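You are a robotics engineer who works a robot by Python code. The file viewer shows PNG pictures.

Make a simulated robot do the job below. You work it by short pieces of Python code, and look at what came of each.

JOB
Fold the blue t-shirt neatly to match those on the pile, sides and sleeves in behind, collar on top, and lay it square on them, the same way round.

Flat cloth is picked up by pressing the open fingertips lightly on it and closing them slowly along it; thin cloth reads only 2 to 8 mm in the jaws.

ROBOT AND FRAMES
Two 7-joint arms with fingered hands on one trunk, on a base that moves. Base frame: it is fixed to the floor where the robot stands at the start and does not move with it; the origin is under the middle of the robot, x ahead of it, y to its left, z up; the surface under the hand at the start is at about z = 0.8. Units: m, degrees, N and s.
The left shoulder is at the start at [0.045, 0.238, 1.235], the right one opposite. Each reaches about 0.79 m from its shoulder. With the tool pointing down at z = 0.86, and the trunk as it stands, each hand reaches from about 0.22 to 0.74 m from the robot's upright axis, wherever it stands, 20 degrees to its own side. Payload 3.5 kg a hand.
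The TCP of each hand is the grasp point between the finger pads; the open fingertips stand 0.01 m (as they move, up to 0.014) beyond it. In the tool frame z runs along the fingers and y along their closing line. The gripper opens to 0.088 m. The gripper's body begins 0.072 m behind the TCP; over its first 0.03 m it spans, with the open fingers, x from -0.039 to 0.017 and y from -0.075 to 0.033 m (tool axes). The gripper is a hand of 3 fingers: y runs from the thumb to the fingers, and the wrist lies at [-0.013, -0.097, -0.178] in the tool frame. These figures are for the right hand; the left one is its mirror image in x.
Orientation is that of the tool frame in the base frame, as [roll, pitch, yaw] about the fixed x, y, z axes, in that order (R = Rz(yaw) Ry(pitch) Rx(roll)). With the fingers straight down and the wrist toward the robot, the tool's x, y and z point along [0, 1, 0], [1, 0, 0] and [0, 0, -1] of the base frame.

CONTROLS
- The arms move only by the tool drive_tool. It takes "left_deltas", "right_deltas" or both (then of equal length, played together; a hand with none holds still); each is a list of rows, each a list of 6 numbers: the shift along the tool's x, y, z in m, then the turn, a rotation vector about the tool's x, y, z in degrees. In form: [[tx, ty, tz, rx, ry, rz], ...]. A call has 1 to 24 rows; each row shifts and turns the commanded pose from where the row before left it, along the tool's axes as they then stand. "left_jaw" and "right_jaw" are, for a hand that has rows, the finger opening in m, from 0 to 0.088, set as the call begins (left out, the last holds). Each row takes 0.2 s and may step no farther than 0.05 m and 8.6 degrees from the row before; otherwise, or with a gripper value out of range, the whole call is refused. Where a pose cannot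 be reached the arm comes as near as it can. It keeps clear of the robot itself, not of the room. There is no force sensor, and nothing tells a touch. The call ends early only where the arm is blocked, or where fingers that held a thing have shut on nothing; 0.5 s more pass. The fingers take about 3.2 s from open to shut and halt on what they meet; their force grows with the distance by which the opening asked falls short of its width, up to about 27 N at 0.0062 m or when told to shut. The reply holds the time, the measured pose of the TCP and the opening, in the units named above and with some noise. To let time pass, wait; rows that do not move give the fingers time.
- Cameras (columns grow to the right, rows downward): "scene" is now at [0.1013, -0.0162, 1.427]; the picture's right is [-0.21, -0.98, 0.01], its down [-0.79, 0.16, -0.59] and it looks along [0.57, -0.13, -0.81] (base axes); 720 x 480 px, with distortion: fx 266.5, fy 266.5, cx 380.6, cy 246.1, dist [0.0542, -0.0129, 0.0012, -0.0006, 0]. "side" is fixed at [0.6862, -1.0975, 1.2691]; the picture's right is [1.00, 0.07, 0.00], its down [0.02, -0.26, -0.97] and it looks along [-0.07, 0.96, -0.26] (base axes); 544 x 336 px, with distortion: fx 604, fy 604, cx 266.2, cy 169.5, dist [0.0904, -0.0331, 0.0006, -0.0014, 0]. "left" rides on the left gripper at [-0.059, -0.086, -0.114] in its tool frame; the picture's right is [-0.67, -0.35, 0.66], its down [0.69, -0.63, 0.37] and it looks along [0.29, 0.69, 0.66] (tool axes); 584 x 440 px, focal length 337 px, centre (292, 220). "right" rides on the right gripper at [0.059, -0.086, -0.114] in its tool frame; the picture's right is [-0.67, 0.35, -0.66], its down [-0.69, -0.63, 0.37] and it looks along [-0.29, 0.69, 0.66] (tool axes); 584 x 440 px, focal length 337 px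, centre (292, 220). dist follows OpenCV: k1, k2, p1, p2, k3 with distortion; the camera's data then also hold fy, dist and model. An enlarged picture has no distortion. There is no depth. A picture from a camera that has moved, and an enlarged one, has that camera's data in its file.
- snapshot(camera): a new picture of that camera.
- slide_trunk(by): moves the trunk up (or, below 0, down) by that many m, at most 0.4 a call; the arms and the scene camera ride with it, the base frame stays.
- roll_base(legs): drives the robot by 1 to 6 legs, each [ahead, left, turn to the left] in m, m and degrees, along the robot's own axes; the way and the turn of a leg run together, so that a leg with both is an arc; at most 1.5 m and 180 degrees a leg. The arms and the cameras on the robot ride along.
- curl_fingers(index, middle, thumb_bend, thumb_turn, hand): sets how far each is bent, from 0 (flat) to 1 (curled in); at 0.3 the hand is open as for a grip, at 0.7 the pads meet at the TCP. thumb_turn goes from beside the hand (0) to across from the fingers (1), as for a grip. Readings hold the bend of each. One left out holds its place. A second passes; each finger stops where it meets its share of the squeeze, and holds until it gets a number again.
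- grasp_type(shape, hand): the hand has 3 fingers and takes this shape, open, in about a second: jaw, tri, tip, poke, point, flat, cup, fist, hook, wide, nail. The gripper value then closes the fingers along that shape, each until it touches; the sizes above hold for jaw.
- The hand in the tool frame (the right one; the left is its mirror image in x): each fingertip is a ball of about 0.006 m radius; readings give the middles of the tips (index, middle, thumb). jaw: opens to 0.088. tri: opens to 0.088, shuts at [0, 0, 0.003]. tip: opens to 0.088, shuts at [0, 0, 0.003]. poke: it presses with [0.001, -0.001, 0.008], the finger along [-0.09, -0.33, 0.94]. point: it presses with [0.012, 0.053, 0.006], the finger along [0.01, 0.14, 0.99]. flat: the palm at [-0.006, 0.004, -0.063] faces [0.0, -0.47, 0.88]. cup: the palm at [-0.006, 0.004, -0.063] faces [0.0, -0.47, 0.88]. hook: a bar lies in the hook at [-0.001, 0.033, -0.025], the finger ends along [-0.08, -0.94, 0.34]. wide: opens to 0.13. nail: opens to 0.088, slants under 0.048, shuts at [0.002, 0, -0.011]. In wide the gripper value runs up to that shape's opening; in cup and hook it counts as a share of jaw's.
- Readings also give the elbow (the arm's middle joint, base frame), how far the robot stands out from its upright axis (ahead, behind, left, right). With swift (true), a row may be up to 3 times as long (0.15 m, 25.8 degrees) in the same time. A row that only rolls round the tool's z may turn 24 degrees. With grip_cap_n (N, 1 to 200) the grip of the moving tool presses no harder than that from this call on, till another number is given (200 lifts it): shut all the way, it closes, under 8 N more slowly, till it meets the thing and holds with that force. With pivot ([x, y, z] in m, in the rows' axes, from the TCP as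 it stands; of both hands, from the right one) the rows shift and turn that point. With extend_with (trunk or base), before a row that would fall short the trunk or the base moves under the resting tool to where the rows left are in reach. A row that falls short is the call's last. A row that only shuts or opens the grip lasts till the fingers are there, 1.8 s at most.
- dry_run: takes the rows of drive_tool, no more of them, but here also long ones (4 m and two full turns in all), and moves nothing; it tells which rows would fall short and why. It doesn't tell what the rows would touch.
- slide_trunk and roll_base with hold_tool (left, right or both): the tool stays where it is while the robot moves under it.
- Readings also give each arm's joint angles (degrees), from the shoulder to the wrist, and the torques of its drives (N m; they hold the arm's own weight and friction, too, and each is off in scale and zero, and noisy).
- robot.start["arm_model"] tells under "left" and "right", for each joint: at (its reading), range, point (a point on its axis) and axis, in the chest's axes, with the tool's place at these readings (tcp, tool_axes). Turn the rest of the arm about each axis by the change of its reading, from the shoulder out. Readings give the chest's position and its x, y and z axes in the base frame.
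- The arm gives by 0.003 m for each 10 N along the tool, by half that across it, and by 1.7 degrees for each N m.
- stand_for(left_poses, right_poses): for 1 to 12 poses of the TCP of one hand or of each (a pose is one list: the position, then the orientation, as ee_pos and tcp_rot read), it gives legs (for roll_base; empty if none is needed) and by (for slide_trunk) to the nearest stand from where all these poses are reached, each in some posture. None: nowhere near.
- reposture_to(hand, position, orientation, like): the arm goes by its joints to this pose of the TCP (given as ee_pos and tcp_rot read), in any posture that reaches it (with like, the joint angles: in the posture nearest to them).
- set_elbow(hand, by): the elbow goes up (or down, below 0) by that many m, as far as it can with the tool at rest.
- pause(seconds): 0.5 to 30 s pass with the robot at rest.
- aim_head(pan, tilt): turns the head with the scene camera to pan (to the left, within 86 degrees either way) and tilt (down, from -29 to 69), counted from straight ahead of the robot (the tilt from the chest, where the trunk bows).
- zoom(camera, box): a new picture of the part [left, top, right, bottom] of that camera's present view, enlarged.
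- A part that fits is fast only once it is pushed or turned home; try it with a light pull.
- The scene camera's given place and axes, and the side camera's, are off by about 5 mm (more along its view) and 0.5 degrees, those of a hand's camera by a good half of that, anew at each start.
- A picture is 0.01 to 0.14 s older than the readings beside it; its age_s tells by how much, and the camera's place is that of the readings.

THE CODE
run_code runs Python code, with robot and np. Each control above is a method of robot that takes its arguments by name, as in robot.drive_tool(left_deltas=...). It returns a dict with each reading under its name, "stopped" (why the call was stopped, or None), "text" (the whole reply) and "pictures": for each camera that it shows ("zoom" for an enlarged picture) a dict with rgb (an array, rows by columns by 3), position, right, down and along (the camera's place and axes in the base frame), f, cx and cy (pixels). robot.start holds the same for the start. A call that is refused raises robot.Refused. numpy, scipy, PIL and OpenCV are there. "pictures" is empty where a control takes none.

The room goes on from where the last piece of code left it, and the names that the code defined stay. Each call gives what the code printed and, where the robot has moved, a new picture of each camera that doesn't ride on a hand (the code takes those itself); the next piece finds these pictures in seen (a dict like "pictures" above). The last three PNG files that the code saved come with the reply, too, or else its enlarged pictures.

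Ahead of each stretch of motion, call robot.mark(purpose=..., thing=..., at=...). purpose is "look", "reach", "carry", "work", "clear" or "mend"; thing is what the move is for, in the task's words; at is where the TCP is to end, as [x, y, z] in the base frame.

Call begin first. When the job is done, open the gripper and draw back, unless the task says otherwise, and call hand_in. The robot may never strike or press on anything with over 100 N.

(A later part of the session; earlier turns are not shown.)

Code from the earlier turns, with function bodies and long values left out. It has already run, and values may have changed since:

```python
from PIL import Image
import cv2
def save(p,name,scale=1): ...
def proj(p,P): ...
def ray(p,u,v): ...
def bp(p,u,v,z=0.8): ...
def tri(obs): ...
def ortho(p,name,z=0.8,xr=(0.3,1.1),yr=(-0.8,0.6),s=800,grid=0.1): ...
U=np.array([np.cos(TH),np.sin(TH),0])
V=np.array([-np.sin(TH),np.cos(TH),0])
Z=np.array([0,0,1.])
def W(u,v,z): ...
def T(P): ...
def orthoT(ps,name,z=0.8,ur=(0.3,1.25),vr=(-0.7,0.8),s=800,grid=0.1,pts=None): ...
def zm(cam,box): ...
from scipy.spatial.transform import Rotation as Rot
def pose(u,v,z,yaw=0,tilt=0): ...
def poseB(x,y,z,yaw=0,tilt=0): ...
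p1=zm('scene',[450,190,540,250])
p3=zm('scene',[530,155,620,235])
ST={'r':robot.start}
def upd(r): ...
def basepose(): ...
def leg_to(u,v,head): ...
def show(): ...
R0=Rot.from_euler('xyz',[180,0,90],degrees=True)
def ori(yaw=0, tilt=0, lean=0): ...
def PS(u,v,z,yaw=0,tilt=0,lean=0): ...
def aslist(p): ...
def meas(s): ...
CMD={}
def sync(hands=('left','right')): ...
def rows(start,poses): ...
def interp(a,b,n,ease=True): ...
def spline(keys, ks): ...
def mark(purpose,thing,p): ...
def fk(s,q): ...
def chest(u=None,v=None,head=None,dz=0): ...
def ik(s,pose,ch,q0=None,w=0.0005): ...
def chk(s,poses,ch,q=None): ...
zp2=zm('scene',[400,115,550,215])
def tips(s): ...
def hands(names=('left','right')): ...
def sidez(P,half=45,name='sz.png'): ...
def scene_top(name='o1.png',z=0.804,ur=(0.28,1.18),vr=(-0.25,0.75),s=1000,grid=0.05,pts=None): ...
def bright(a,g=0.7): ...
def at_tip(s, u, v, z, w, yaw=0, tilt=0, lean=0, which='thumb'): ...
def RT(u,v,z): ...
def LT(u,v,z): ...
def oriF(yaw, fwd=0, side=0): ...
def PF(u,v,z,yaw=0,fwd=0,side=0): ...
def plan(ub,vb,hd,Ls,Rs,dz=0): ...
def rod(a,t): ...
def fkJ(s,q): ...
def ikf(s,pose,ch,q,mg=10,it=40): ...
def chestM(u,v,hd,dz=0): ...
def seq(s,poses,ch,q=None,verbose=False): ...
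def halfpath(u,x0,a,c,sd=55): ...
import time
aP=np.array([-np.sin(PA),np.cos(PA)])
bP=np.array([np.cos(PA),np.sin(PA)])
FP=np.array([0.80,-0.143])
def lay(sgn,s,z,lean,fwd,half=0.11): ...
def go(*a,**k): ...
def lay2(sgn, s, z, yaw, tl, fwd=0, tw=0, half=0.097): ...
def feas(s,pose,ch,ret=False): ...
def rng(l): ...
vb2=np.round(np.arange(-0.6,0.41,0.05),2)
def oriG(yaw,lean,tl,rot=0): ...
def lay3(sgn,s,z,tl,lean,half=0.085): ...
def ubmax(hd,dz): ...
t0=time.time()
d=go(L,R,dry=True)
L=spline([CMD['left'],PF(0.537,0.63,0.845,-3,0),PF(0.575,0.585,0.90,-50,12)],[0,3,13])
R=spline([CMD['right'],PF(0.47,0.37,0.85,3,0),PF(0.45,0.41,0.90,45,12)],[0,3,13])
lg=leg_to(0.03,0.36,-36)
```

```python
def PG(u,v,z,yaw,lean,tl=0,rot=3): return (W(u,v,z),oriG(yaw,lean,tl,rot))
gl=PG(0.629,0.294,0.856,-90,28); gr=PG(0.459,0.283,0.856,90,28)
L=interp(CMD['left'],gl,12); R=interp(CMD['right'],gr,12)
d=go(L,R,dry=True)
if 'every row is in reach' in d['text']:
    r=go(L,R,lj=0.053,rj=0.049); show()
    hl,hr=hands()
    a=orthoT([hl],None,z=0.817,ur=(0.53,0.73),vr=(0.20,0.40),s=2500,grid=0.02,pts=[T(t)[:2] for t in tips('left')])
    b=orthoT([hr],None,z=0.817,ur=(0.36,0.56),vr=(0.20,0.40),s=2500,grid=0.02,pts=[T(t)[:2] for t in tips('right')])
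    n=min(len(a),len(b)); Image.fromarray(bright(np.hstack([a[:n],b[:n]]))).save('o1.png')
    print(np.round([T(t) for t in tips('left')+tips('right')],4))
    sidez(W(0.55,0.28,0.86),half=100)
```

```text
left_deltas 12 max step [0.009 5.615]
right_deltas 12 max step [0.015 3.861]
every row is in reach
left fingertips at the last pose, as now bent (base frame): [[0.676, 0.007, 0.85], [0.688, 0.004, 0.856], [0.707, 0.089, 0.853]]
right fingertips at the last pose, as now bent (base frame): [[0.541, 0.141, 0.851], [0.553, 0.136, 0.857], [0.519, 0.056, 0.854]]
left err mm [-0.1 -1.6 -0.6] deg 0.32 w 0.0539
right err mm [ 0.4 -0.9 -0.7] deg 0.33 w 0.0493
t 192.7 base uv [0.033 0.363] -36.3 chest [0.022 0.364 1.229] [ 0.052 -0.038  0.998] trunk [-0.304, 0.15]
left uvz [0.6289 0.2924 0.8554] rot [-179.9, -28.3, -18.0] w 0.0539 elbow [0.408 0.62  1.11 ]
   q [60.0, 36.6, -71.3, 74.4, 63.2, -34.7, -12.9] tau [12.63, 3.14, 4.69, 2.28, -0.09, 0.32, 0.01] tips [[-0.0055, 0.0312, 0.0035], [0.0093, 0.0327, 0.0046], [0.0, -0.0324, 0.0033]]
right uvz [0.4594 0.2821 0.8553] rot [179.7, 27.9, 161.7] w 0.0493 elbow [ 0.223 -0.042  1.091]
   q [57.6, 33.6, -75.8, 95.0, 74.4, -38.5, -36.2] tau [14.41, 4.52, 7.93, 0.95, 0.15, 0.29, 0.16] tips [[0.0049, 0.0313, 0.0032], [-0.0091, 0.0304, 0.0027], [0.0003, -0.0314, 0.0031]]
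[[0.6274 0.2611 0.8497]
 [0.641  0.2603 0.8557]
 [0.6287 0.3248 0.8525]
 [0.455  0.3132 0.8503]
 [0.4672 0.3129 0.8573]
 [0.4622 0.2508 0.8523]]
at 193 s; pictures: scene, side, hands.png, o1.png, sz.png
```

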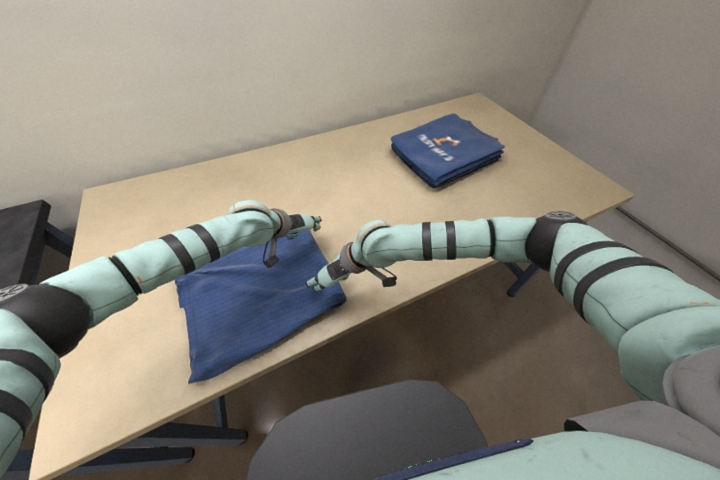

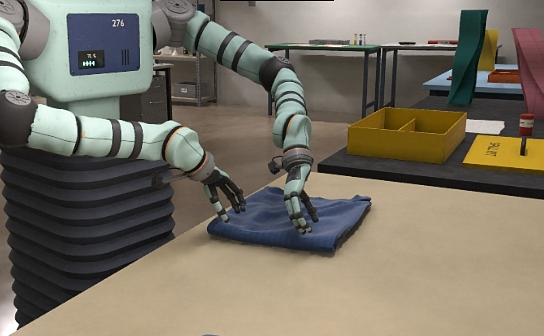

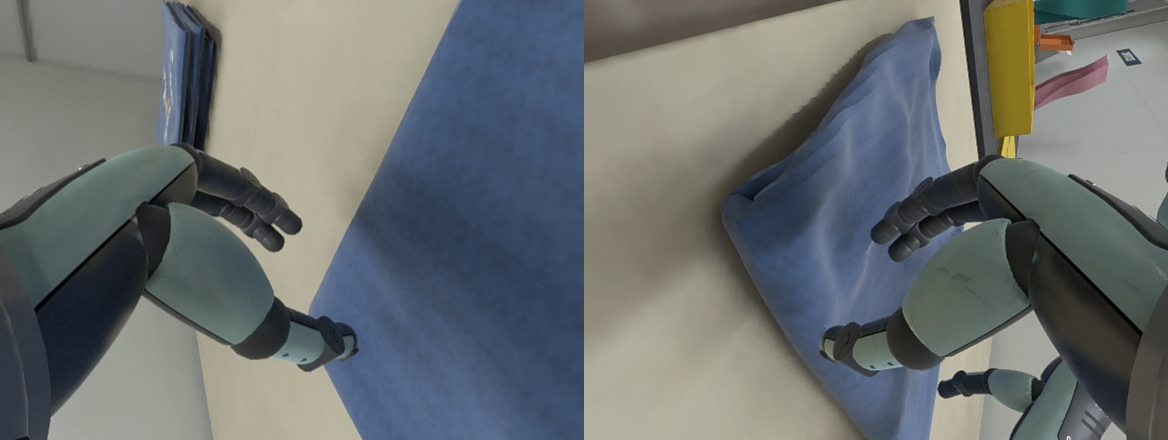

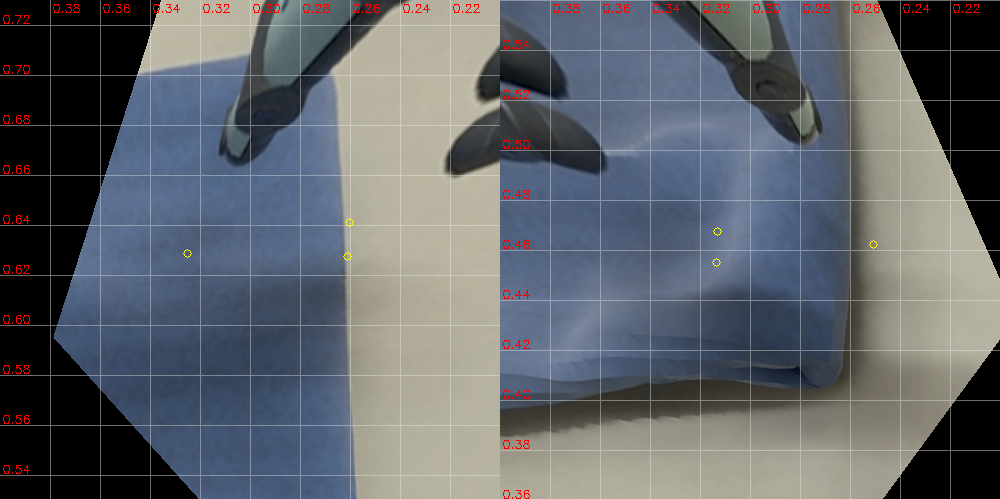

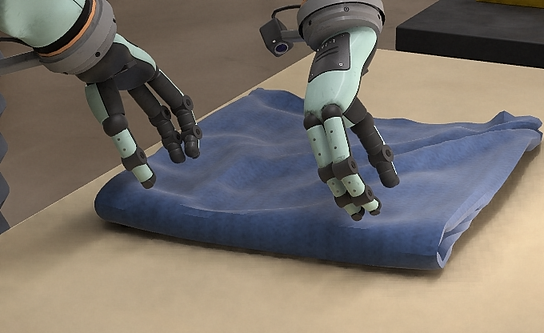

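```python
gl=PG(0.629,0.2955,0.8172,-90,28); gr=PG(0.459,0.284,0.8192,90,28)
r=go(interp(CMD['left'],gl,6),interp(CMD['right'],gr,6)); show()
print(np.round([T(t) for t in tips('left')+tips('right')],4))
hl,hr=hands(); sidez(W(0.55,0.28,0.84),half=90)
```

```text
left err mm [-1.  -1.8  0.1] deg 0.36 w 0.0539
right err mm [ 0.  -1.7  0.4] deg 0.38 w 0.0493
t 194.4 base uv [0.033 0.363] -36.3 chest [0.021 0.363 1.229] [ 0.052 -0.038  0.998] trunk [-0.304, 0.15]
left uvz [0.628  0.2937 0.8173] rot [-179.8, -28.3, -18.0] w 0.0539 elbow [0.401 0.608 1.092]
   q [57.8, 33.0, -72.7, 67.7, 62.5, -29.3, -17.7] tau [12.28, 2.71, 3.49, 1.41, 0.05, 0.22, -0.04] tips [[-0.0055, 0.0312, 0.0035], [0.0093, 0.0327, 0.0046], [0.0013, -0.0324, 0.0025]]
right uvz [0.459  0.2823 0.8196] rot [179.6, 27.9, 161.7] w 0.0493 elbow [ 0.218 -0.031  1.073]
   q [55.0, 30.9, -77.4, 89.3, 74.3, -34.4, -42.3] tau [13.15, 3.58, 6.33, 0.62, 0.27, 0.19, 0.11] tips [[0.0035, 0.0304, 0.0032], [-0.0091, 0.0304, 0.0027], [0.0003, -0.0314, 0.0031]]
[[0.6265 0.2623 0.8115]
 [0.6401 0.2616 0.8176]
 [0.6286 0.3261 0.8158]
 [0.4559 0.3126 0.8153]
 [0.4668 0.3131 0.8217]
 [0.4618 0.251  0.8165]]
at 194 s; pictures: scene, side, hands.png, sz.png
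```

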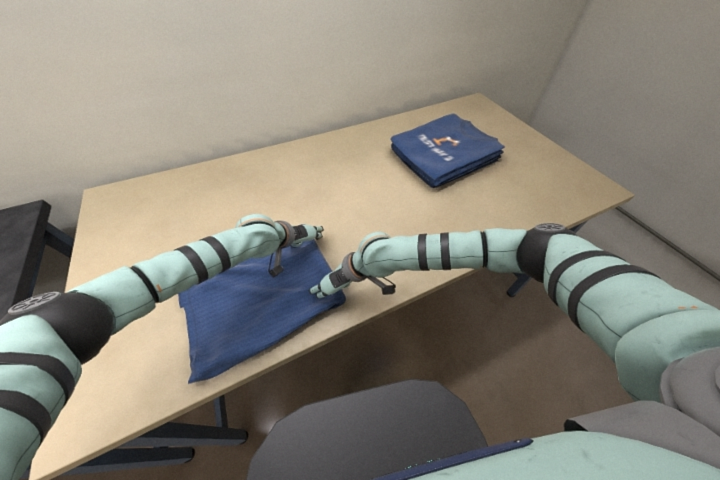

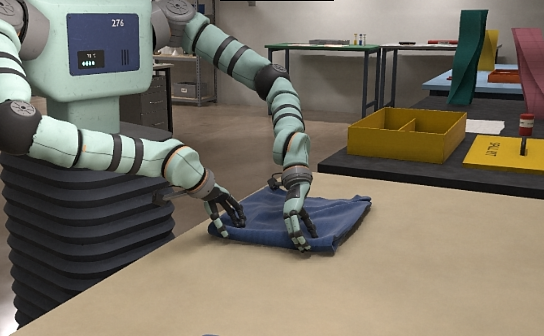

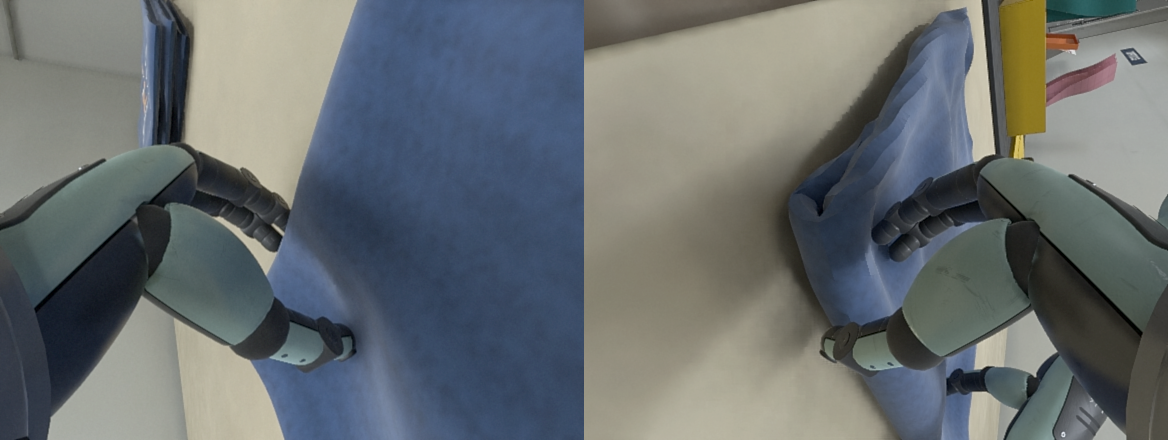

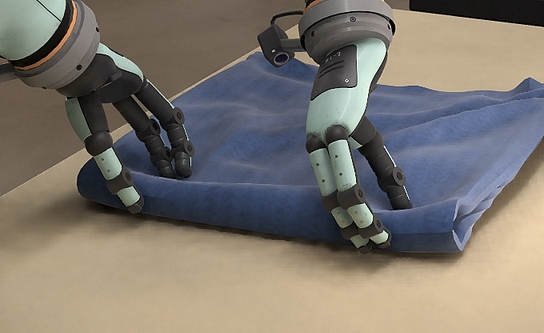

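```python
gl2=PG(0.630,0.2765,0.8175,-90,28); gr2=PG(0.460,0.266,0.8195,90,28)
r=go(interp(CMD['left'],gl2,8,False)+[gl2]*2,interp(CMD['right'],gr2,8,False)+[gr2]*2,lj=0.0,rj=0.0,grip_cap_n=14); show()
hl,hr=hands(); sidez(W(0.55,0.28,0.84),half=90)
ps=scene_top(ur=(0.30,0.80),vr=(0.12,0.72),s=1400,z=0.82)
```

```text
left err mm [-1.5 -2.4  0.3] deg 0.32 w 0.004
right err mm [ 0.6 -0.9  1. ] deg 0.45 w 0.0
t 196.9 base uv [0.033 0.363] -36.3 chest [0.021 0.364 1.229] [ 0.052 -0.037  0.998] trunk [-0.304, 0.15]
left uvz [0.6285 0.2741 0.8178] rot [-179.9, -28.3, -18.1] w 0.004 elbow [0.401 0.589 1.091]
   q [59.0, 29.7, -72.8, 64.3, 62.8, -29.6, -17.7] tau [11.26, 3.74, 3.32, 1.52, -0.14, -0.02, -0.04] tips [[-0.0046, 0.0015, 0.0024], [0.0103, 0.0022, 0.0027], [0.0016, -0.0169, 0.0025]]
right uvz [0.4606 0.2651 0.8205] rot [179.5, 28.0, 161.7] w 0.0 elbow [ 0.214 -0.042  1.079]
   q [55.1, 33.3, -77.6, 89.7, 77.7, -33.2, -46.1] tau [11.63, 4.93, 4.01, 0.06, 0.3, -0.3, 0.15] tips [[0.0081, 0.0052, 0.003], [-0.012, 0.0035, 0.0045], [-0.0008, -0.0124, 0.0031]]
at 198 s; pictures: scene, side, hands.png, sz.png, o1.png
```

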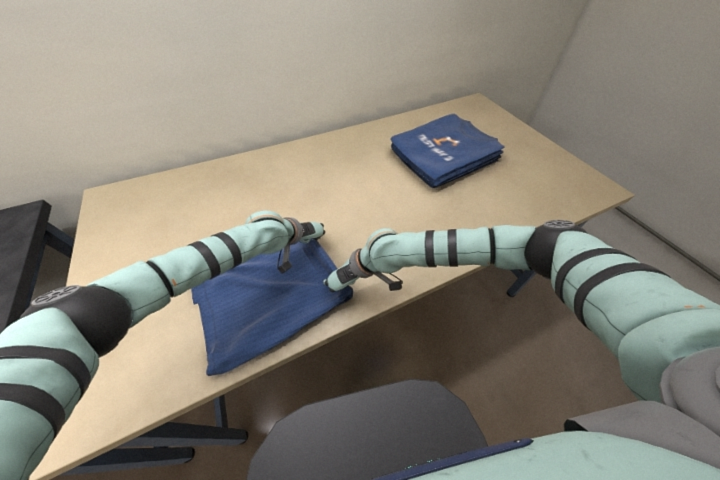

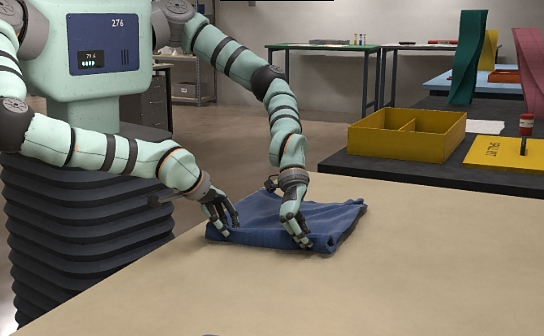

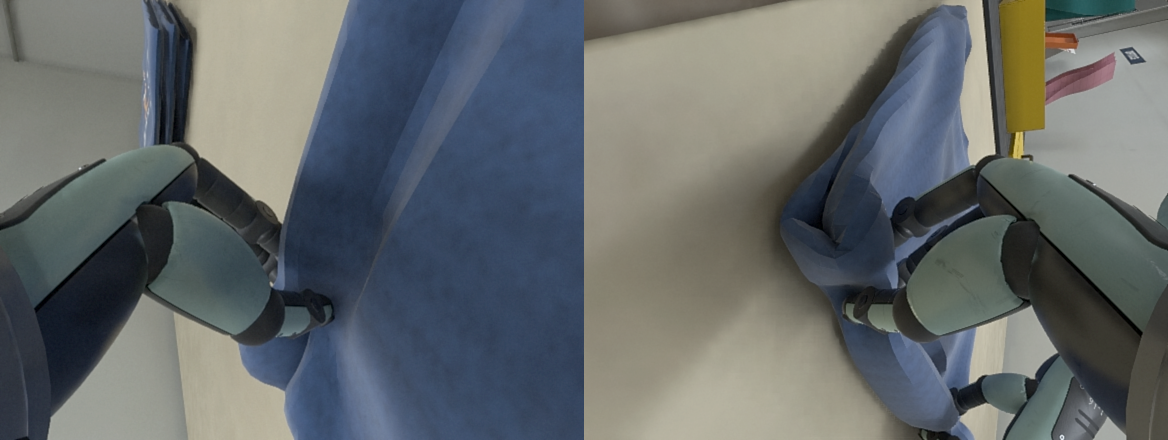

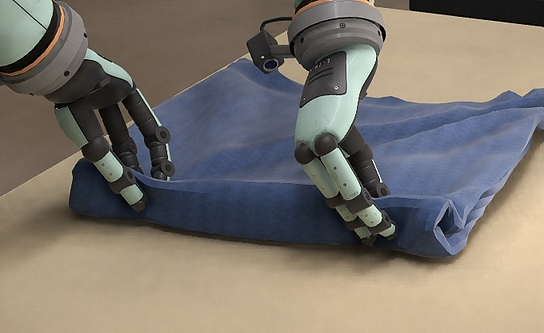

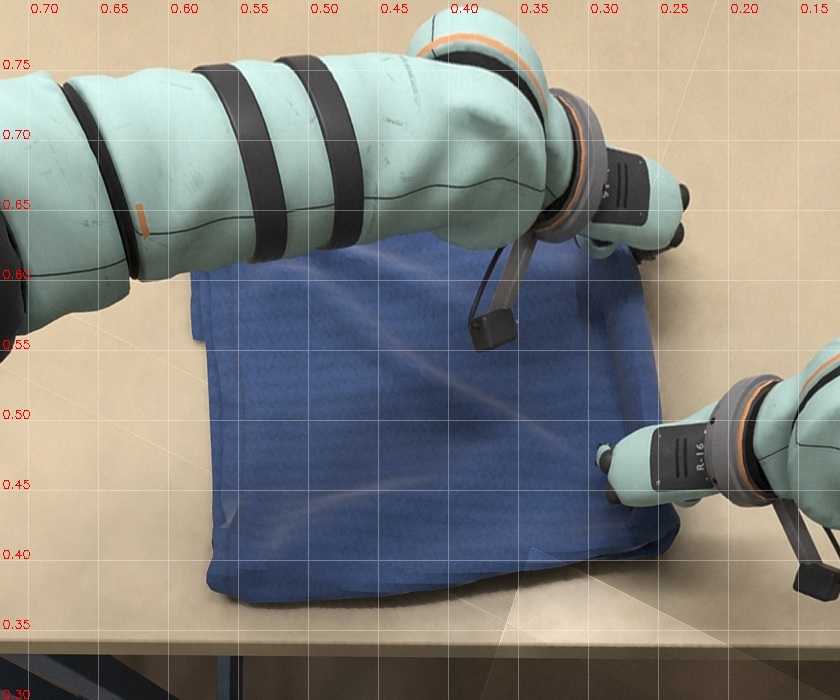

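```python
f1=sidez(W(0.68,0.28,0.82),half=42,name='f1.png'); Image.fromarray(bright(f1['rgb'],0.6)).resize((1088,666),Image.LANCZOS).save('f1.png')
f2=zm('right',[170,120,370,320]); Image.fromarray(bright(f2['rgb'],0.55)).save('f2.png')
f3=zm('scene',[175,265,370,395]); Image.fromarray(bright(f3['rgb'],0.6)).save('f3.png')
```

```text
at 198 s; pictures: f1.png, f2.png, f3.png
```

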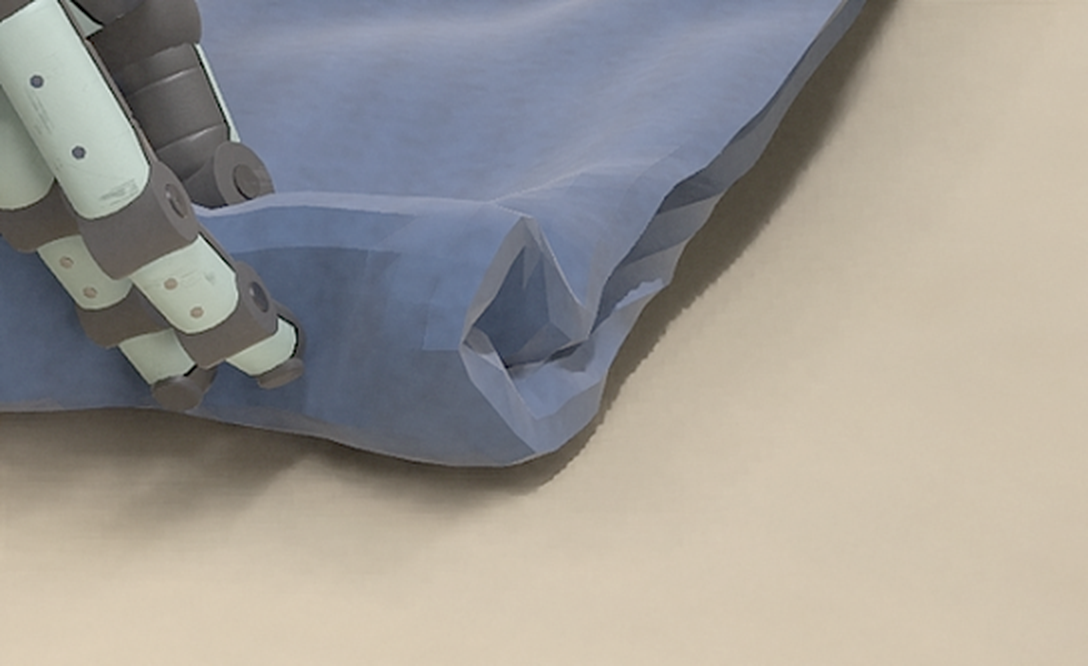

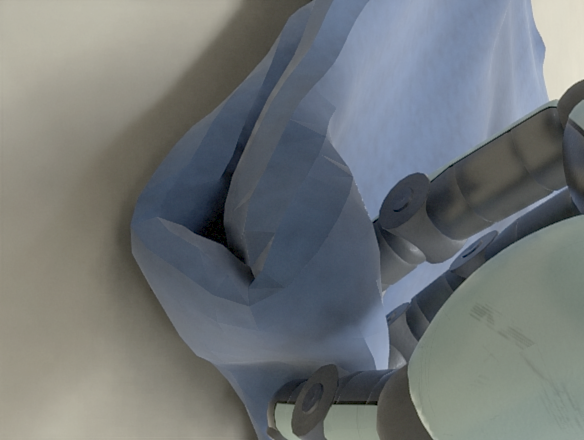

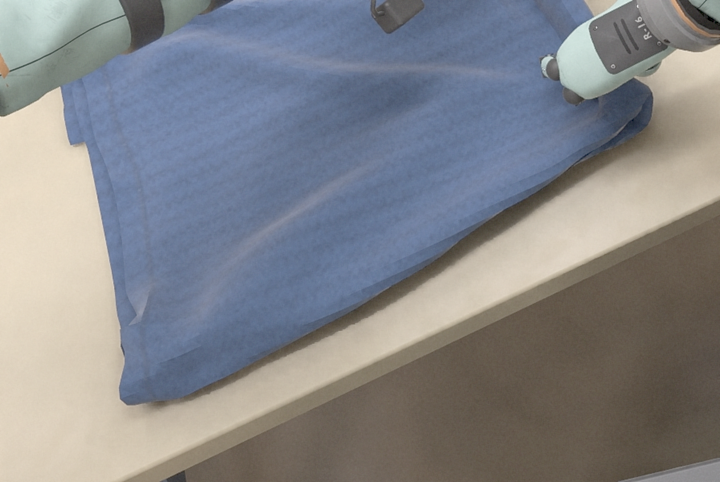

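```python
mark('carry','blue t-shirt',(W(0.885,-0.135,0.87),None))
L=spline([CMD['left'],PG(0.630,0.28,0.86,-90,28,3),PG(0.628,0.32,1.0,-90,29,12),PG(0.626,0.35,1.21,-90,30,18)],[0,3,11,22])
R=spline([CMD['right'],PG(0.460,0.2695,0.862,90,28,3),PG(0.458,0.3095,1.002,90,29,10),PG(0.456,0.3395,1.212,90,30,10)],[0,3,11,22])
d=go(L,R,dry=True)
if 'every row is in reach' in d['text']:
    r=go(L,R); show()
    hl,hr=hands(); sidez(W(0.55,0.33,1.03),half=165)
```

```text
left_deltas 22 max step [0.02  1.259]
right_deltas 22 max step [0.02 1.17]
every row is in reach
left fingertips at the last pose, as now bent (base frame): [[0.706, 0.1, 1.205], [0.72, 0.096, 1.212], [0.717, 0.114, 1.203]]
right fingertips at the last pose, as now bent (base frame): [[0.544, 0.157, 1.205], [0.56, 0.151, 1.213], [0.547, 0.139, 1.212]]
left err mm [-0.3 -2.2 -0.9] deg 0.34 w 0.0
right err mm [ 0.3 -1.4 -0.7] deg 0.22 w 0.0
t 203.2 base uv [0.033 0.363] -36.3 chest [0.022 0.365 1.23 ] [ 0.052 -0.037  0.998] trunk [-0.304, 0.15]
left uvz [0.6257 0.3478 1.2091] rot [159.8, -28.3, -8.0] w 0.0 elbow [0.397 0.729 1.275]
   q [80.1, 68.2, -56.2, 100.7, 101.2, -46.8, -11.2] tau [12.22, 3.64, 5.76, -0.56, -0.13, 0.46, -0.06] tips [[-0.0052, -0.0003, 0.0027], [0.0115, 0.0004, 0.0039], [0.0031, -0.0162, 0.0035]]
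right uvz [0.4563 0.3381 1.2113] rot [-168.6, 29.6, 167.5] w 0.0 elbow [2.800e-01 1.000e-03 1.334e+00]
   q [103.7, 36.7, -63.5, 102.6, 113.0, -75.3, -6.4] tau [14.95, 5.95, 8.99, -2.02, 0.03, 0.23, 0.13] tips [[0.007, 0.005, 0.0031], [-0.012, 0.0035, 0.0045], [-0.0008, -0.0124, 0.0031]]
at 204 s; pictures: scene, side, hands.png, sz.png
```

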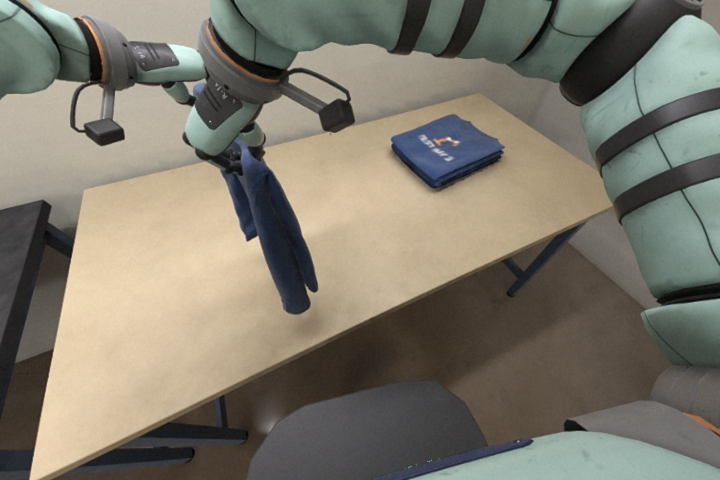

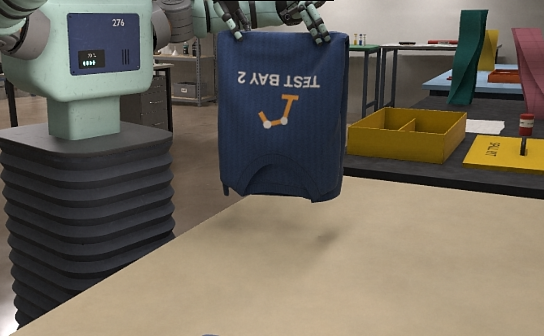

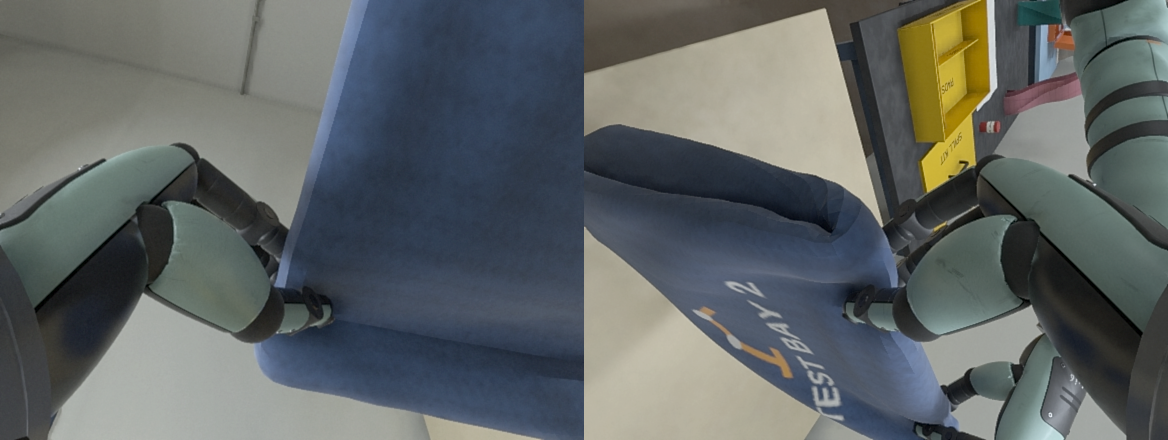

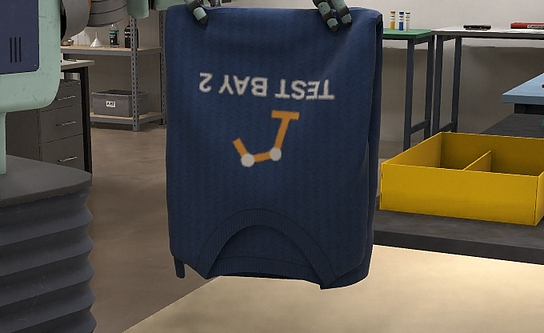

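```python
def vert(p,v0,name,ur=(0.35,0.75),zr=(0.82,1.26),s=1800,skew=3):
    us=ur[0]+(np.arange(int((ur[1]-ur[0])*s))+.5)/s; zs=zr[1]-(np.arange(int((zr[1]-zr[0])*s))+.5)/s
    Zs,Us=np.meshgrid(zs,us,indexing='ij'); Vs=v0+(Us-np.mean(ur))*np.tan(np.radians(skew))
    P=Us[...,None]*U+Vs[...,None]*V+Zs[...,None]*Z
    uv,_=proj(p,P); im=cv2.remap(np.asarray(p['rgb']).astype(np.uint8),uv[...,0].astype(np.float32),uv[...,1].astype(np.float32),cv2.INTER_CUBIC)
    im=np.ascontiguousarray(bright(im,0.55))
    for z in np.arange(np.ceil(zr[0]/0.05)*0.05,zr[1],0.05):
        r=int((zr[1]-z)*s); cv2.line(im,(0,r),(im.shape[1],r),(255,255,255),1); cv2.putText(im,f'{z:.2f}',(2,r-2),0,0.4,(255,0,0),1)
    for u in np.arange(np.ceil(ur[0]/0.05)*0.05,ur[1],0.05):
        c=int((u-ur[0])*s); cv2.line(im,(c,0),(c,im.shape[0]),(255,255,255),1); cv2.putText(im,f'{u:.2f}',(c+2,12),0,0.4,(255,0,0),1)
    Image.fromarray(im).save(name)
q=zm('side',[135,20,435,206]); vert(q,0.333,'v1.png')
q2=zm('side',[210,140,356,230]); Image.fromarray(bright(q2['rgb'],0.5)).resize((1088,666),Image.LANCZOS).save('v2.png')
q3=zm('scene',[150,130,420,330]); Image.fromarray(bright(q3['rgb'],0.6)).save('v3.png')
```

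```text
at 204 s; pictures: v1.png, v2.png, v3.png
```

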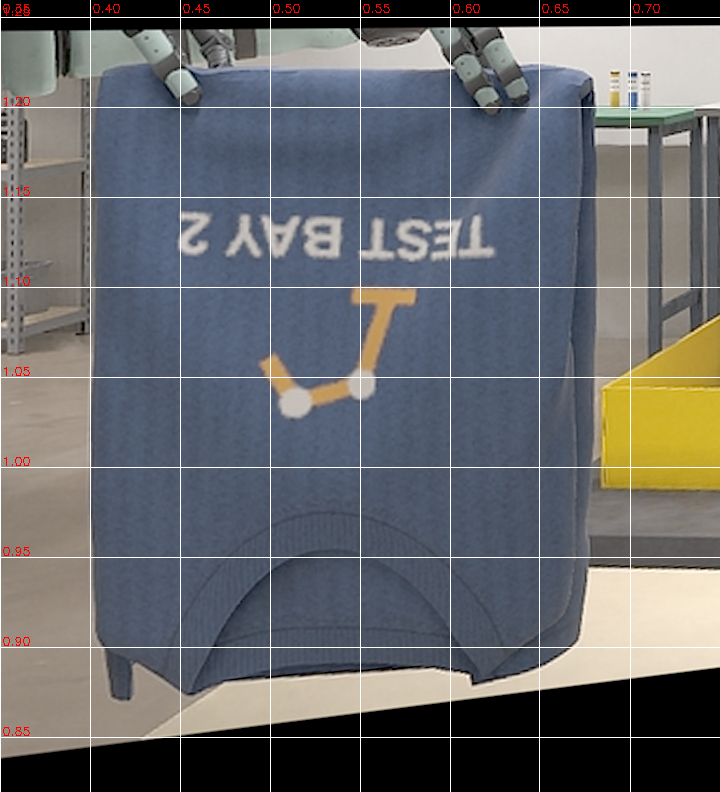

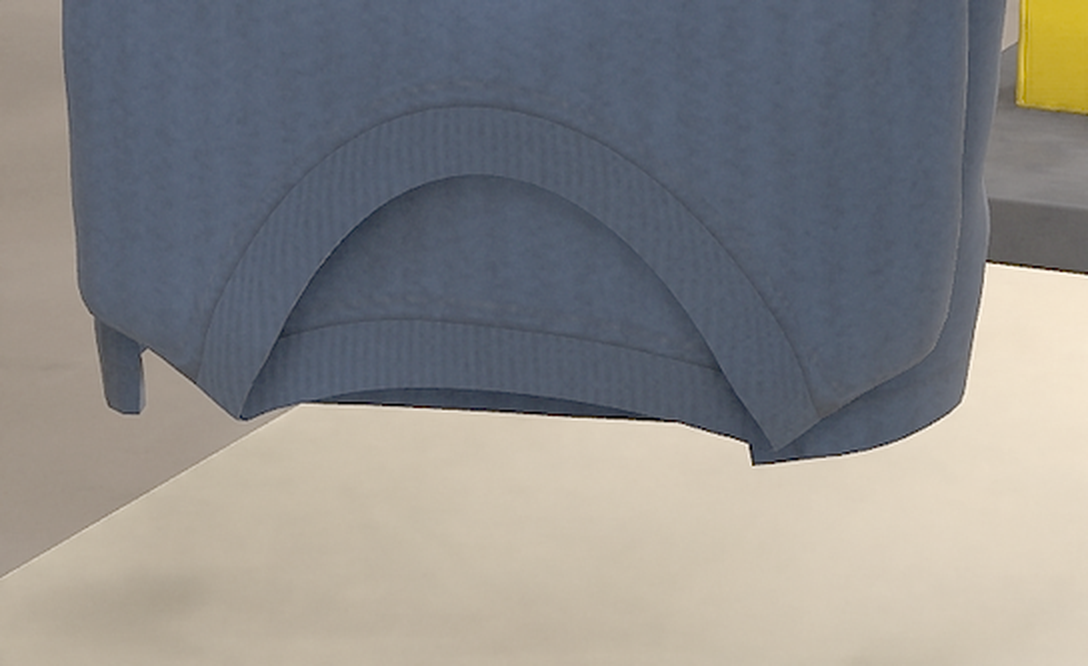

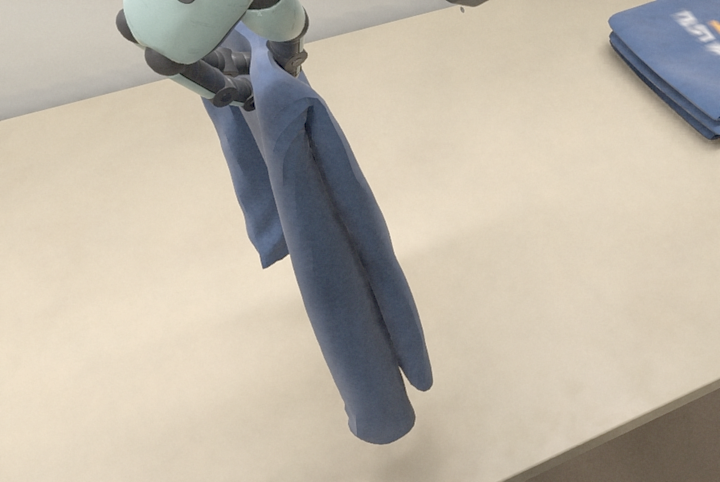

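```python
for vb in (-0.40,-0.44):
  ch=chestM(0.122,vb,-36,-0.1); print(vb)
  for s,sg,tls in (('left',1,(25,28,38)),('right',-1,(10,14,28))):
    q=np.array(ST['r'][s+'_joint angles'],float)
    seq(s,[lay3(sg,ss,z,tl,36) for (ss,z),tl in zip(((0.385,1.178),(0.33,1.17),(0.19,1.03)),tls)],ch,q,verbose=True)
ch=chestM(0.122,-0.11,-36,-0.1)
for s,sg,tls in (('left',1,(38,50)),('right',-1,(28,55))):
    q=np.array(ST['r'][s+'_joint angles'],float)
    seq(s,[lay3(sg,ss,z,tl,36) for (ss,z),tl in zip(((0.19,1.03),(0.012,0.875)),tls)],ch,q,verbose=True)
PV=[seen['scene'],zm('scene',[380,105,515,195])]
lg=leg_to(0.118,-0.42,-36); print(lg)
r=upd(robot.roll_base(legs=[lg])); show(); sync()
```

```text
-0.4
   left [ 0.92 -0.52  1.18] [106  34 -57  30 121 -47 -53] 4.6 elbow [ 0.56 -0.25  1.19]
   left [ 0.92 -0.46  1.17] [ 99  45 -56  46 122 -45 -50] 0.1 elbow [ 0.57 -0.18  1.18]
   left [ 0.9  -0.32  1.03] [ 64  58 -34  65 138 -38 -77] 0.1 elbow [ 0.53 -0.06  1.05]
   right [ 0.75 -0.53  1.18] [112  29 -53  50 127 -90 -51] 0.4 elbow [ 0.43 -0.72  1.22]
   right [ 0.75 -0.48  1.17] [116  23 -57  49 123 -88 -47] 0.2 elbow [ 0.44 -0.69  1.23]
   right [ 0.73 -0.34  1.03] [116  -1 -70  40 107 -77 -42] 0.1 elbow [ 0.44 -0.56  1.18]
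-0.44
   left [ 0.92 -0.52  1.18] [102  38 -46  35 114 -54 -50] 0.2 elbow [ 0.57 -0.26  1.18]
   left [ 0.92 -0.46  1.17] [ 93  48 -43  50 116 -52 -48] 0.0 elbow [ 0.57 -0.19  1.16]
   left [ 0.9  -0.32  1.03] [ 59  57 -23  63 135 -47 -75] 0.1 elbow [ 0.52 -0.09  1.04]
   right [ 0.75 -0.53  1.18] [114  24 -54  47 125 -88 -50] 0.4 elbow [ 0.44 -0.74  1.22]
   right [ 0.75 -0.48  1.17] [118  17 -57  44 121 -87 -47] 0.3 elbow [ 0.44 -0.69  1.23]
   right [ 0.73 -0.34  1.03] [122  -8 -79  30 116 -71 -46] 7.8 elbow [ 0.42 -0.56  1.19]
   left [ 0.9  -0.32  1.03] [ 89  18 -40  30 115 -24 -76] 1.2 elbow [ 0.55 -0.    1.08]
   left [ 0.89 -0.15  0.88] [  53   23   -8   48  134  -42 -107] 0.1 elbow [0.5  0.11 0.93]
   right [ 0.73 -0.34  1.03] [ 96  42 -61  76 109 -84 -52] 0.0 elbow [ 0.41 -0.52  1.15]
   right [ 0.72 -0.16  0.88] [ 99   5 -84  59  84 -87 -30] 0.2 elbow [ 0.45 -0.33  1.1 ]
[0.2866180996723749, -0.7336640737807469, 0.29999999999999716]
t 208.6 base uv [ 0.122 -0.423] -35.8 chest [ 0.112 -0.42   1.23 ] [ 0.052 -0.037  0.998] trunk [-0.305, 0.15]
left uvz [ 0.7153 -0.4319  1.209 ] rot [159.9, -28.3, -7.7] w 0.0 elbow [ 0.484 -0.052  1.275]
   q [80.1, 68.2, -56.2, 100.7, 101.2, -46.8, -11.2] tau [11.54, 4.58, 6.06, -0.02, -0.05, 0.56, -0.1] tips [[-0.0052, -0.0003, 0.0027], [0.0115, 0.0004, 0.0039], [0.0031, -0.0162, 0.0035]]
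right uvz [ 0.546  -0.443   1.2111] rot [-168.7, 29.5, 167.8] w 0.0 elbow [ 0.372 -0.78   1.334]
   q [103.7, 36.7, -63.5, 102.6, 113.0, -75.3, -6.4] tau [15.84, 5.36, 8.77, -2.0, 0.03, 0.21, 0.18] tips [[0.007, 0.005, 0.0031], [-0.012, 0.0035, 0.0045], [-0.0008, -0.0124, 0.0031]]
at 209 s; pictures: scene, side, 578_zoom.png
```

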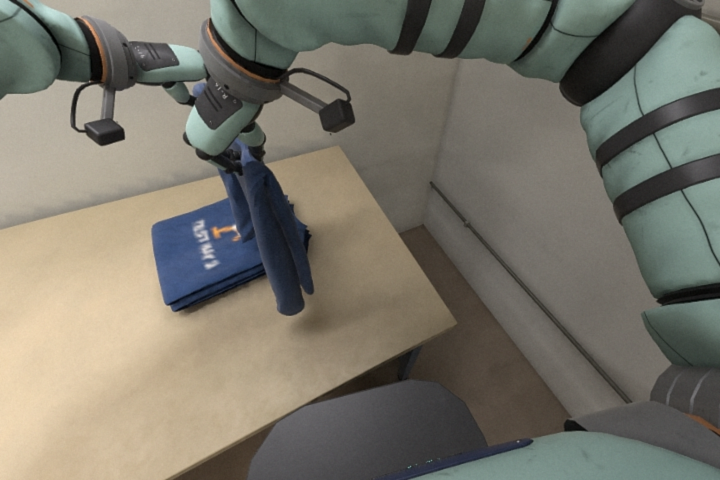

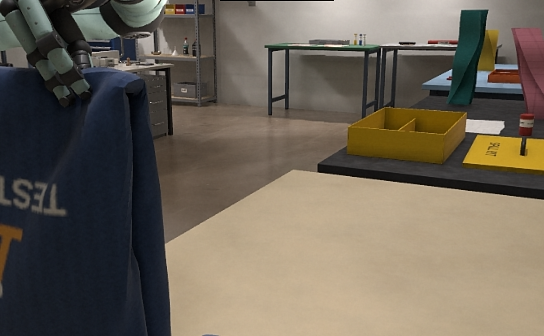

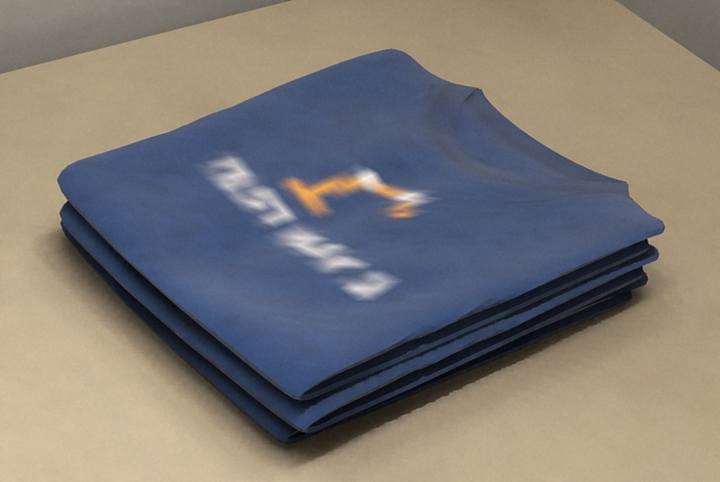

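```python
zq=zm('scene',[135,185,330,315]); save(zq,'zq.png')
a=orthoT([zq],None,z=0.85,ur=(0.6,1.02),vr=(-0.56,-0.08),s=1300,grid=0.05)
b=orthoT([PV[1]],None,z=0.85,ur=(0.6,1.02),vr=(-0.56,-0.08),s=1300,grid=0.05)
Image.fromarray(bright(np.hstack([a,b]))).save('o1.png')
for n,obs in dict(corner=[(PV[1],300,397),(zp2,199,367),(p1,168,237)],colfar=[(PV[1],481,89),(zp2,489,112),(p3,340,144)],colnear=[(PV[1],628,183),(zp2,602,221),(p3,447,342)],sh=[(PV[1],664,229),(zp2,618,270),(p3,438,416)]).items():
    X,res=tri(obs); print(n,np.round(T(X),4),res)
```

```text
corner [ 0.6505 -0.1587  0.8532] [array([-0.2, -0.1]), array([ 0.2, -0.6]), array([-0.2,  1.2])]
colfar [ 0.8914 -0.4872  0.8467] [array([ 0. , -0.6]), array([-0.2, -0.3]), array([-0.1,  1.3])]
colnear [ 0.7447 -0.5018  0.848 ] [array([ 0. , -0.7]), array([-0.2,  0.4]), array([0.1, 0.5])]
sh [ 0.6847 -0.4767  0.8552] [array([-0.3, -1.3]), array([ 0.3, -0.3]), array([-0.8,  2.2])]
at 211 s; pictures: zq.png, o1.png
```

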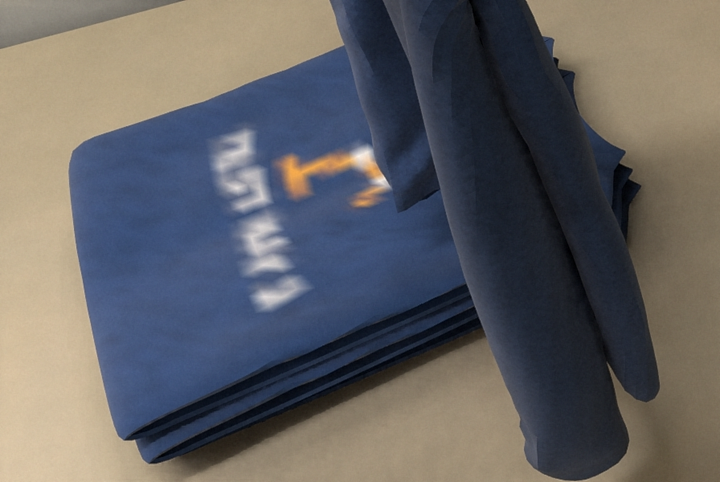

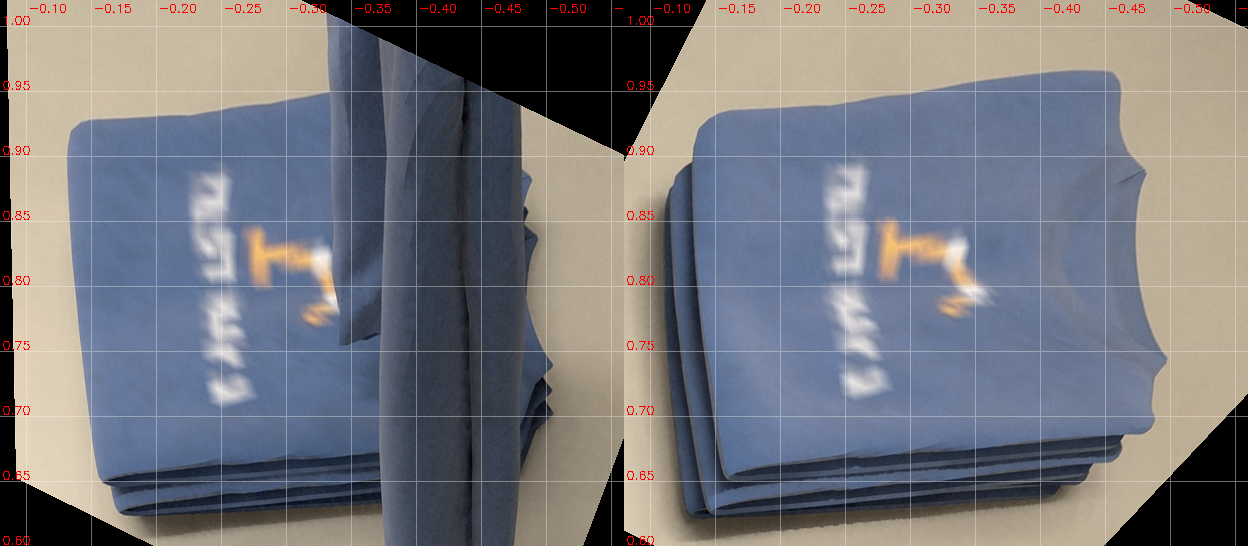

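```python
PA=np.radians(5.5); aP=np.array([-np.sin(PA),np.cos(PA)]); bP=np.array([np.cos(PA),np.sin(PA)]); FP=np.array([0.794,-0.143])
def LP(sgn,s,z,tl,lean=36,du=0,half=0.0852):
    p=FP+(sgn*half+du)*bP-s*aP
    return (W(p[0],p[1],z+(0.002 if sgn<0 else 0)),oriG(-90*sgn,lean,tl,5.5))
sync()
gl=LP(1,0.385,1.205,22,34,-0.07); gr=LP(-1,0.385,1.205,10,34,-0.07)
L=interp(CMD['left'],gl,12); R=interp(CMD['right'],gr,12)
d=go(L,R,dry=True)
if 'every row is in reach' in d['text']:
    mark('carry','blue t-shirt',LP(1,0.012,0.875,50))
    r=go(L,R)
    r=upd(robot.slide_trunk(by=-0.1,hold_tool='both')); show(); sync()
    L=interp(CMD['left'],LP(1,0.385,1.178,25),7); R=interp(CMD['right'],LP(-1,0.385,1.178,10),7)
    keys=((0.33,1.170),(0.27,1.118),(0.20,1.045))
    L2=spline([L[-1]]+[LP(1,s,z,t) for (s,z),t in zip(keys,(28,33,38))],[0,5,10,16]); R2=spline([R[-1]]+[LP(-1,s,z,t) for (s,z),t in zip(keys,(14,21,28))],[0,5,10,16])
    d=go(L+L2,R+R2,dry=True)
```

```text
left_deltas 12 max step [0.017 0.707]
right_deltas 12 max step [0.017 0.515]
every row is in reach
left fingertips at the last pose, as now bent (base frame): [[0.599, -0.793, 1.201], [0.613, -0.795, 1.208], [0.61, -0.779, 1.199]]
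right fingertips at the last pose, as now bent (base frame): [[0.435, -0.742, 1.2], [0.45, -0.747, 1.211], [0.437, -0.759, 1.208]]
left err mm [-0.2  1.1  0. ] deg 0.1 w 0.0
right err mm [-0.   0.4 -0.2] deg 0.08 w 0.0
t 216.2 base uv [ 0.122 -0.423] -35.8 chest [ 0.143 -0.428  1.127] [ 0.137 -0.098  0.986] trunk [-0.205, 0.25]
left uvz [ 0.8457 -0.5235  1.2069] rot [153.9, -31.3, -1.3] w 0.0 elbow [ 0.553 -0.196  1.202]
   q [101.7, 45.5, -53.3, 59.8, 106.1, -54.7, -24.5] tau [14.74, 3.49, 4.64, 0.97, -0.11, 0.62, -0.08] tips [[-0.0052, -0.0003, 0.0027], [0.0115, 0.0004, 0.0039], [0.0031, -0.0162, 0.0035]]
right uvz [ 0.676  -0.541   1.2087] rot [-167.9, 33.5, 171.3] w 0.0 elbow [ 0.399 -0.785  1.246]
   q [112.2, 38.7, -54.5, 71.6, 130.1, -91.1, -34.5] tau [16.81, 5.62, 7.66, -1.09, 0.12, 0.33, 0.13] tips [[0.007, 0.005, 0.0031], [-0.012, 0.0035, 0.0045], [-0.0008, -0.0124, 0.0031]]
left_deltas 23 max step [0.018 1.081]
right_deltas 23 max step [0.018 1.521]
right hand would fall short: row 22, 23 (row 22: the arm would meet the robot's body; short by 0.013 m and 1.0 degrees; no clear posture reaches the last pose from here; it does with the base 0.1 m ahead and 0.0 to the left; it does with the tool turned by [-4.0, -13.0, 7.0] degrees about the base axes; with extend_with the robot looks for a place from which the rows are in reach)
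left fingertips at the last pose, as now bent (base frame): [[0.716, -0.636, 1.039], [0.73, -0.635, 1.047], [0.726, -0.623, 1.033]]
right fingertips at the last pose, as now bent (base frame): [[0.552, -0.585, 1.038], [0.568, -0.586, 1.048], [0.555, -0.599, 1.05]]
at 216 s; pictures: scene, side
```

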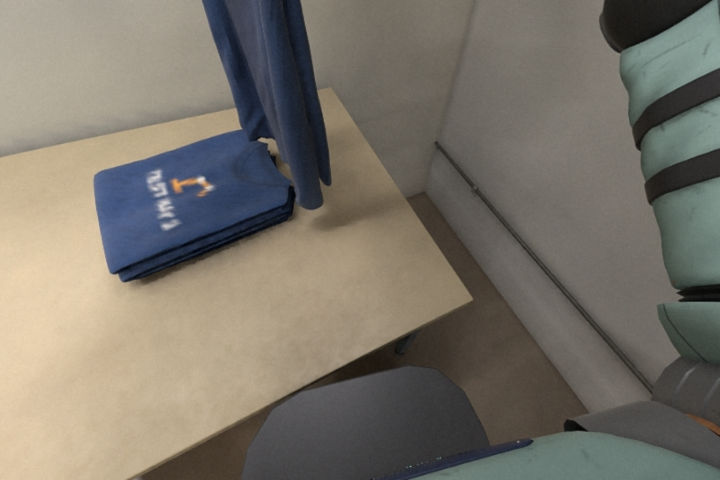

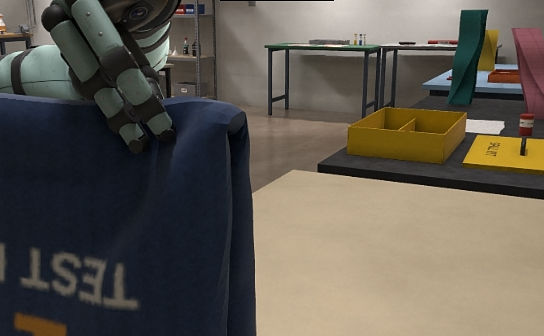

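```python
keys=((0.33,1.170),(0.265,1.112),(0.19,1.032))
L2=spline([L[-1]]+[LP(1,s,z,t,ln) for (s,z),t,ln in zip(keys,(28,35,43),(36,37,38))],[0,5,11,17]); R2=spline([R[-1]]+[LP(-1,s,z,t,ln) for (s,z),t,ln in zip(keys,(10,12,13),(36,37,38))],[0,5,11,17])
d=go(L+L2,R+R2,dry=True)
if 'every row is in reach' in d['text']:
    r=go(L+L2,R+R2); show()
    hl,hr=hands()
    zq=zm('scene',[80,90,350,290]); Image.fromarray(bright(zq['rgb'])).save('zq.png')
    Image.fromarray(bright(orthoT([zq],None,z=0.868,ur=(0.6,1.04),vr=(-0.60,-0.08),s=1500,grid=0.05))).save('o1.png')
```

```text
left_deltas 24 max step [0.02  1.414]
right_deltas 24 max step [0.02 0.5 ]
every row is in reach
left fingertips at the last pose, as now bent (base frame): [[0.718, -0.627, 1.027], [0.732, -0.625, 1.034], [0.728, -0.614, 1.019]]
right fingertips at the last pose, as now bent (base frame): [[0.555, -0.574, 1.025], [0.57, -0.577, 1.037], [0.557, -0.59, 1.034]]
left err mm [ 0.4  0.4 -1.2] deg 0.61 w 0.0
right err mm [ 0.5  0.6 -0.6] deg 0.24 w 0.0
t 222.7 base uv [ 0.122 -0.423] -35.8 chest [ 0.143 -0.427  1.126] [ 0.138 -0.097  0.986] trunk [-0.205, 0.25]
left uvz [ 0.8974 -0.3236  1.0308] rot [130.6, -27.0, 12.8] w 0.0 elbow [ 0.505 -0.083  1.021]
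   q [55.5, 50.6, -17.0, 64.7, 129.7, -43.6, -76.3] tau [12.27, 7.94, 4.12, 3.47, 0.3, 0.47, -0.04] tips [[-0.0052, -0.0003, 0.0027], [0.0115, 0.0004, 0.0039], [0.0038, -0.0163, 0.0031]]
right uvz [ 0.7279 -0.3397  1.0334] rot [-163.8, 36.8, 174.6] w 0.0 elbow [ 0.437 -0.622  1.166]
   q [108.2, 3.8, -65.0, 49.7, 102.1, -65.6, -40.4] tau [17.53, 7.52, 7.1, -0.74, 0.16, 0.25, 0.15] tips [[0.0068, 0.0043, 0.0031], [-0.012, 0.0035, 0.0045], [-0.0008, -0.0124, 0.0031]]
at 223 s; pictures: scene, side, hands.png, zq.png, o1.png
```

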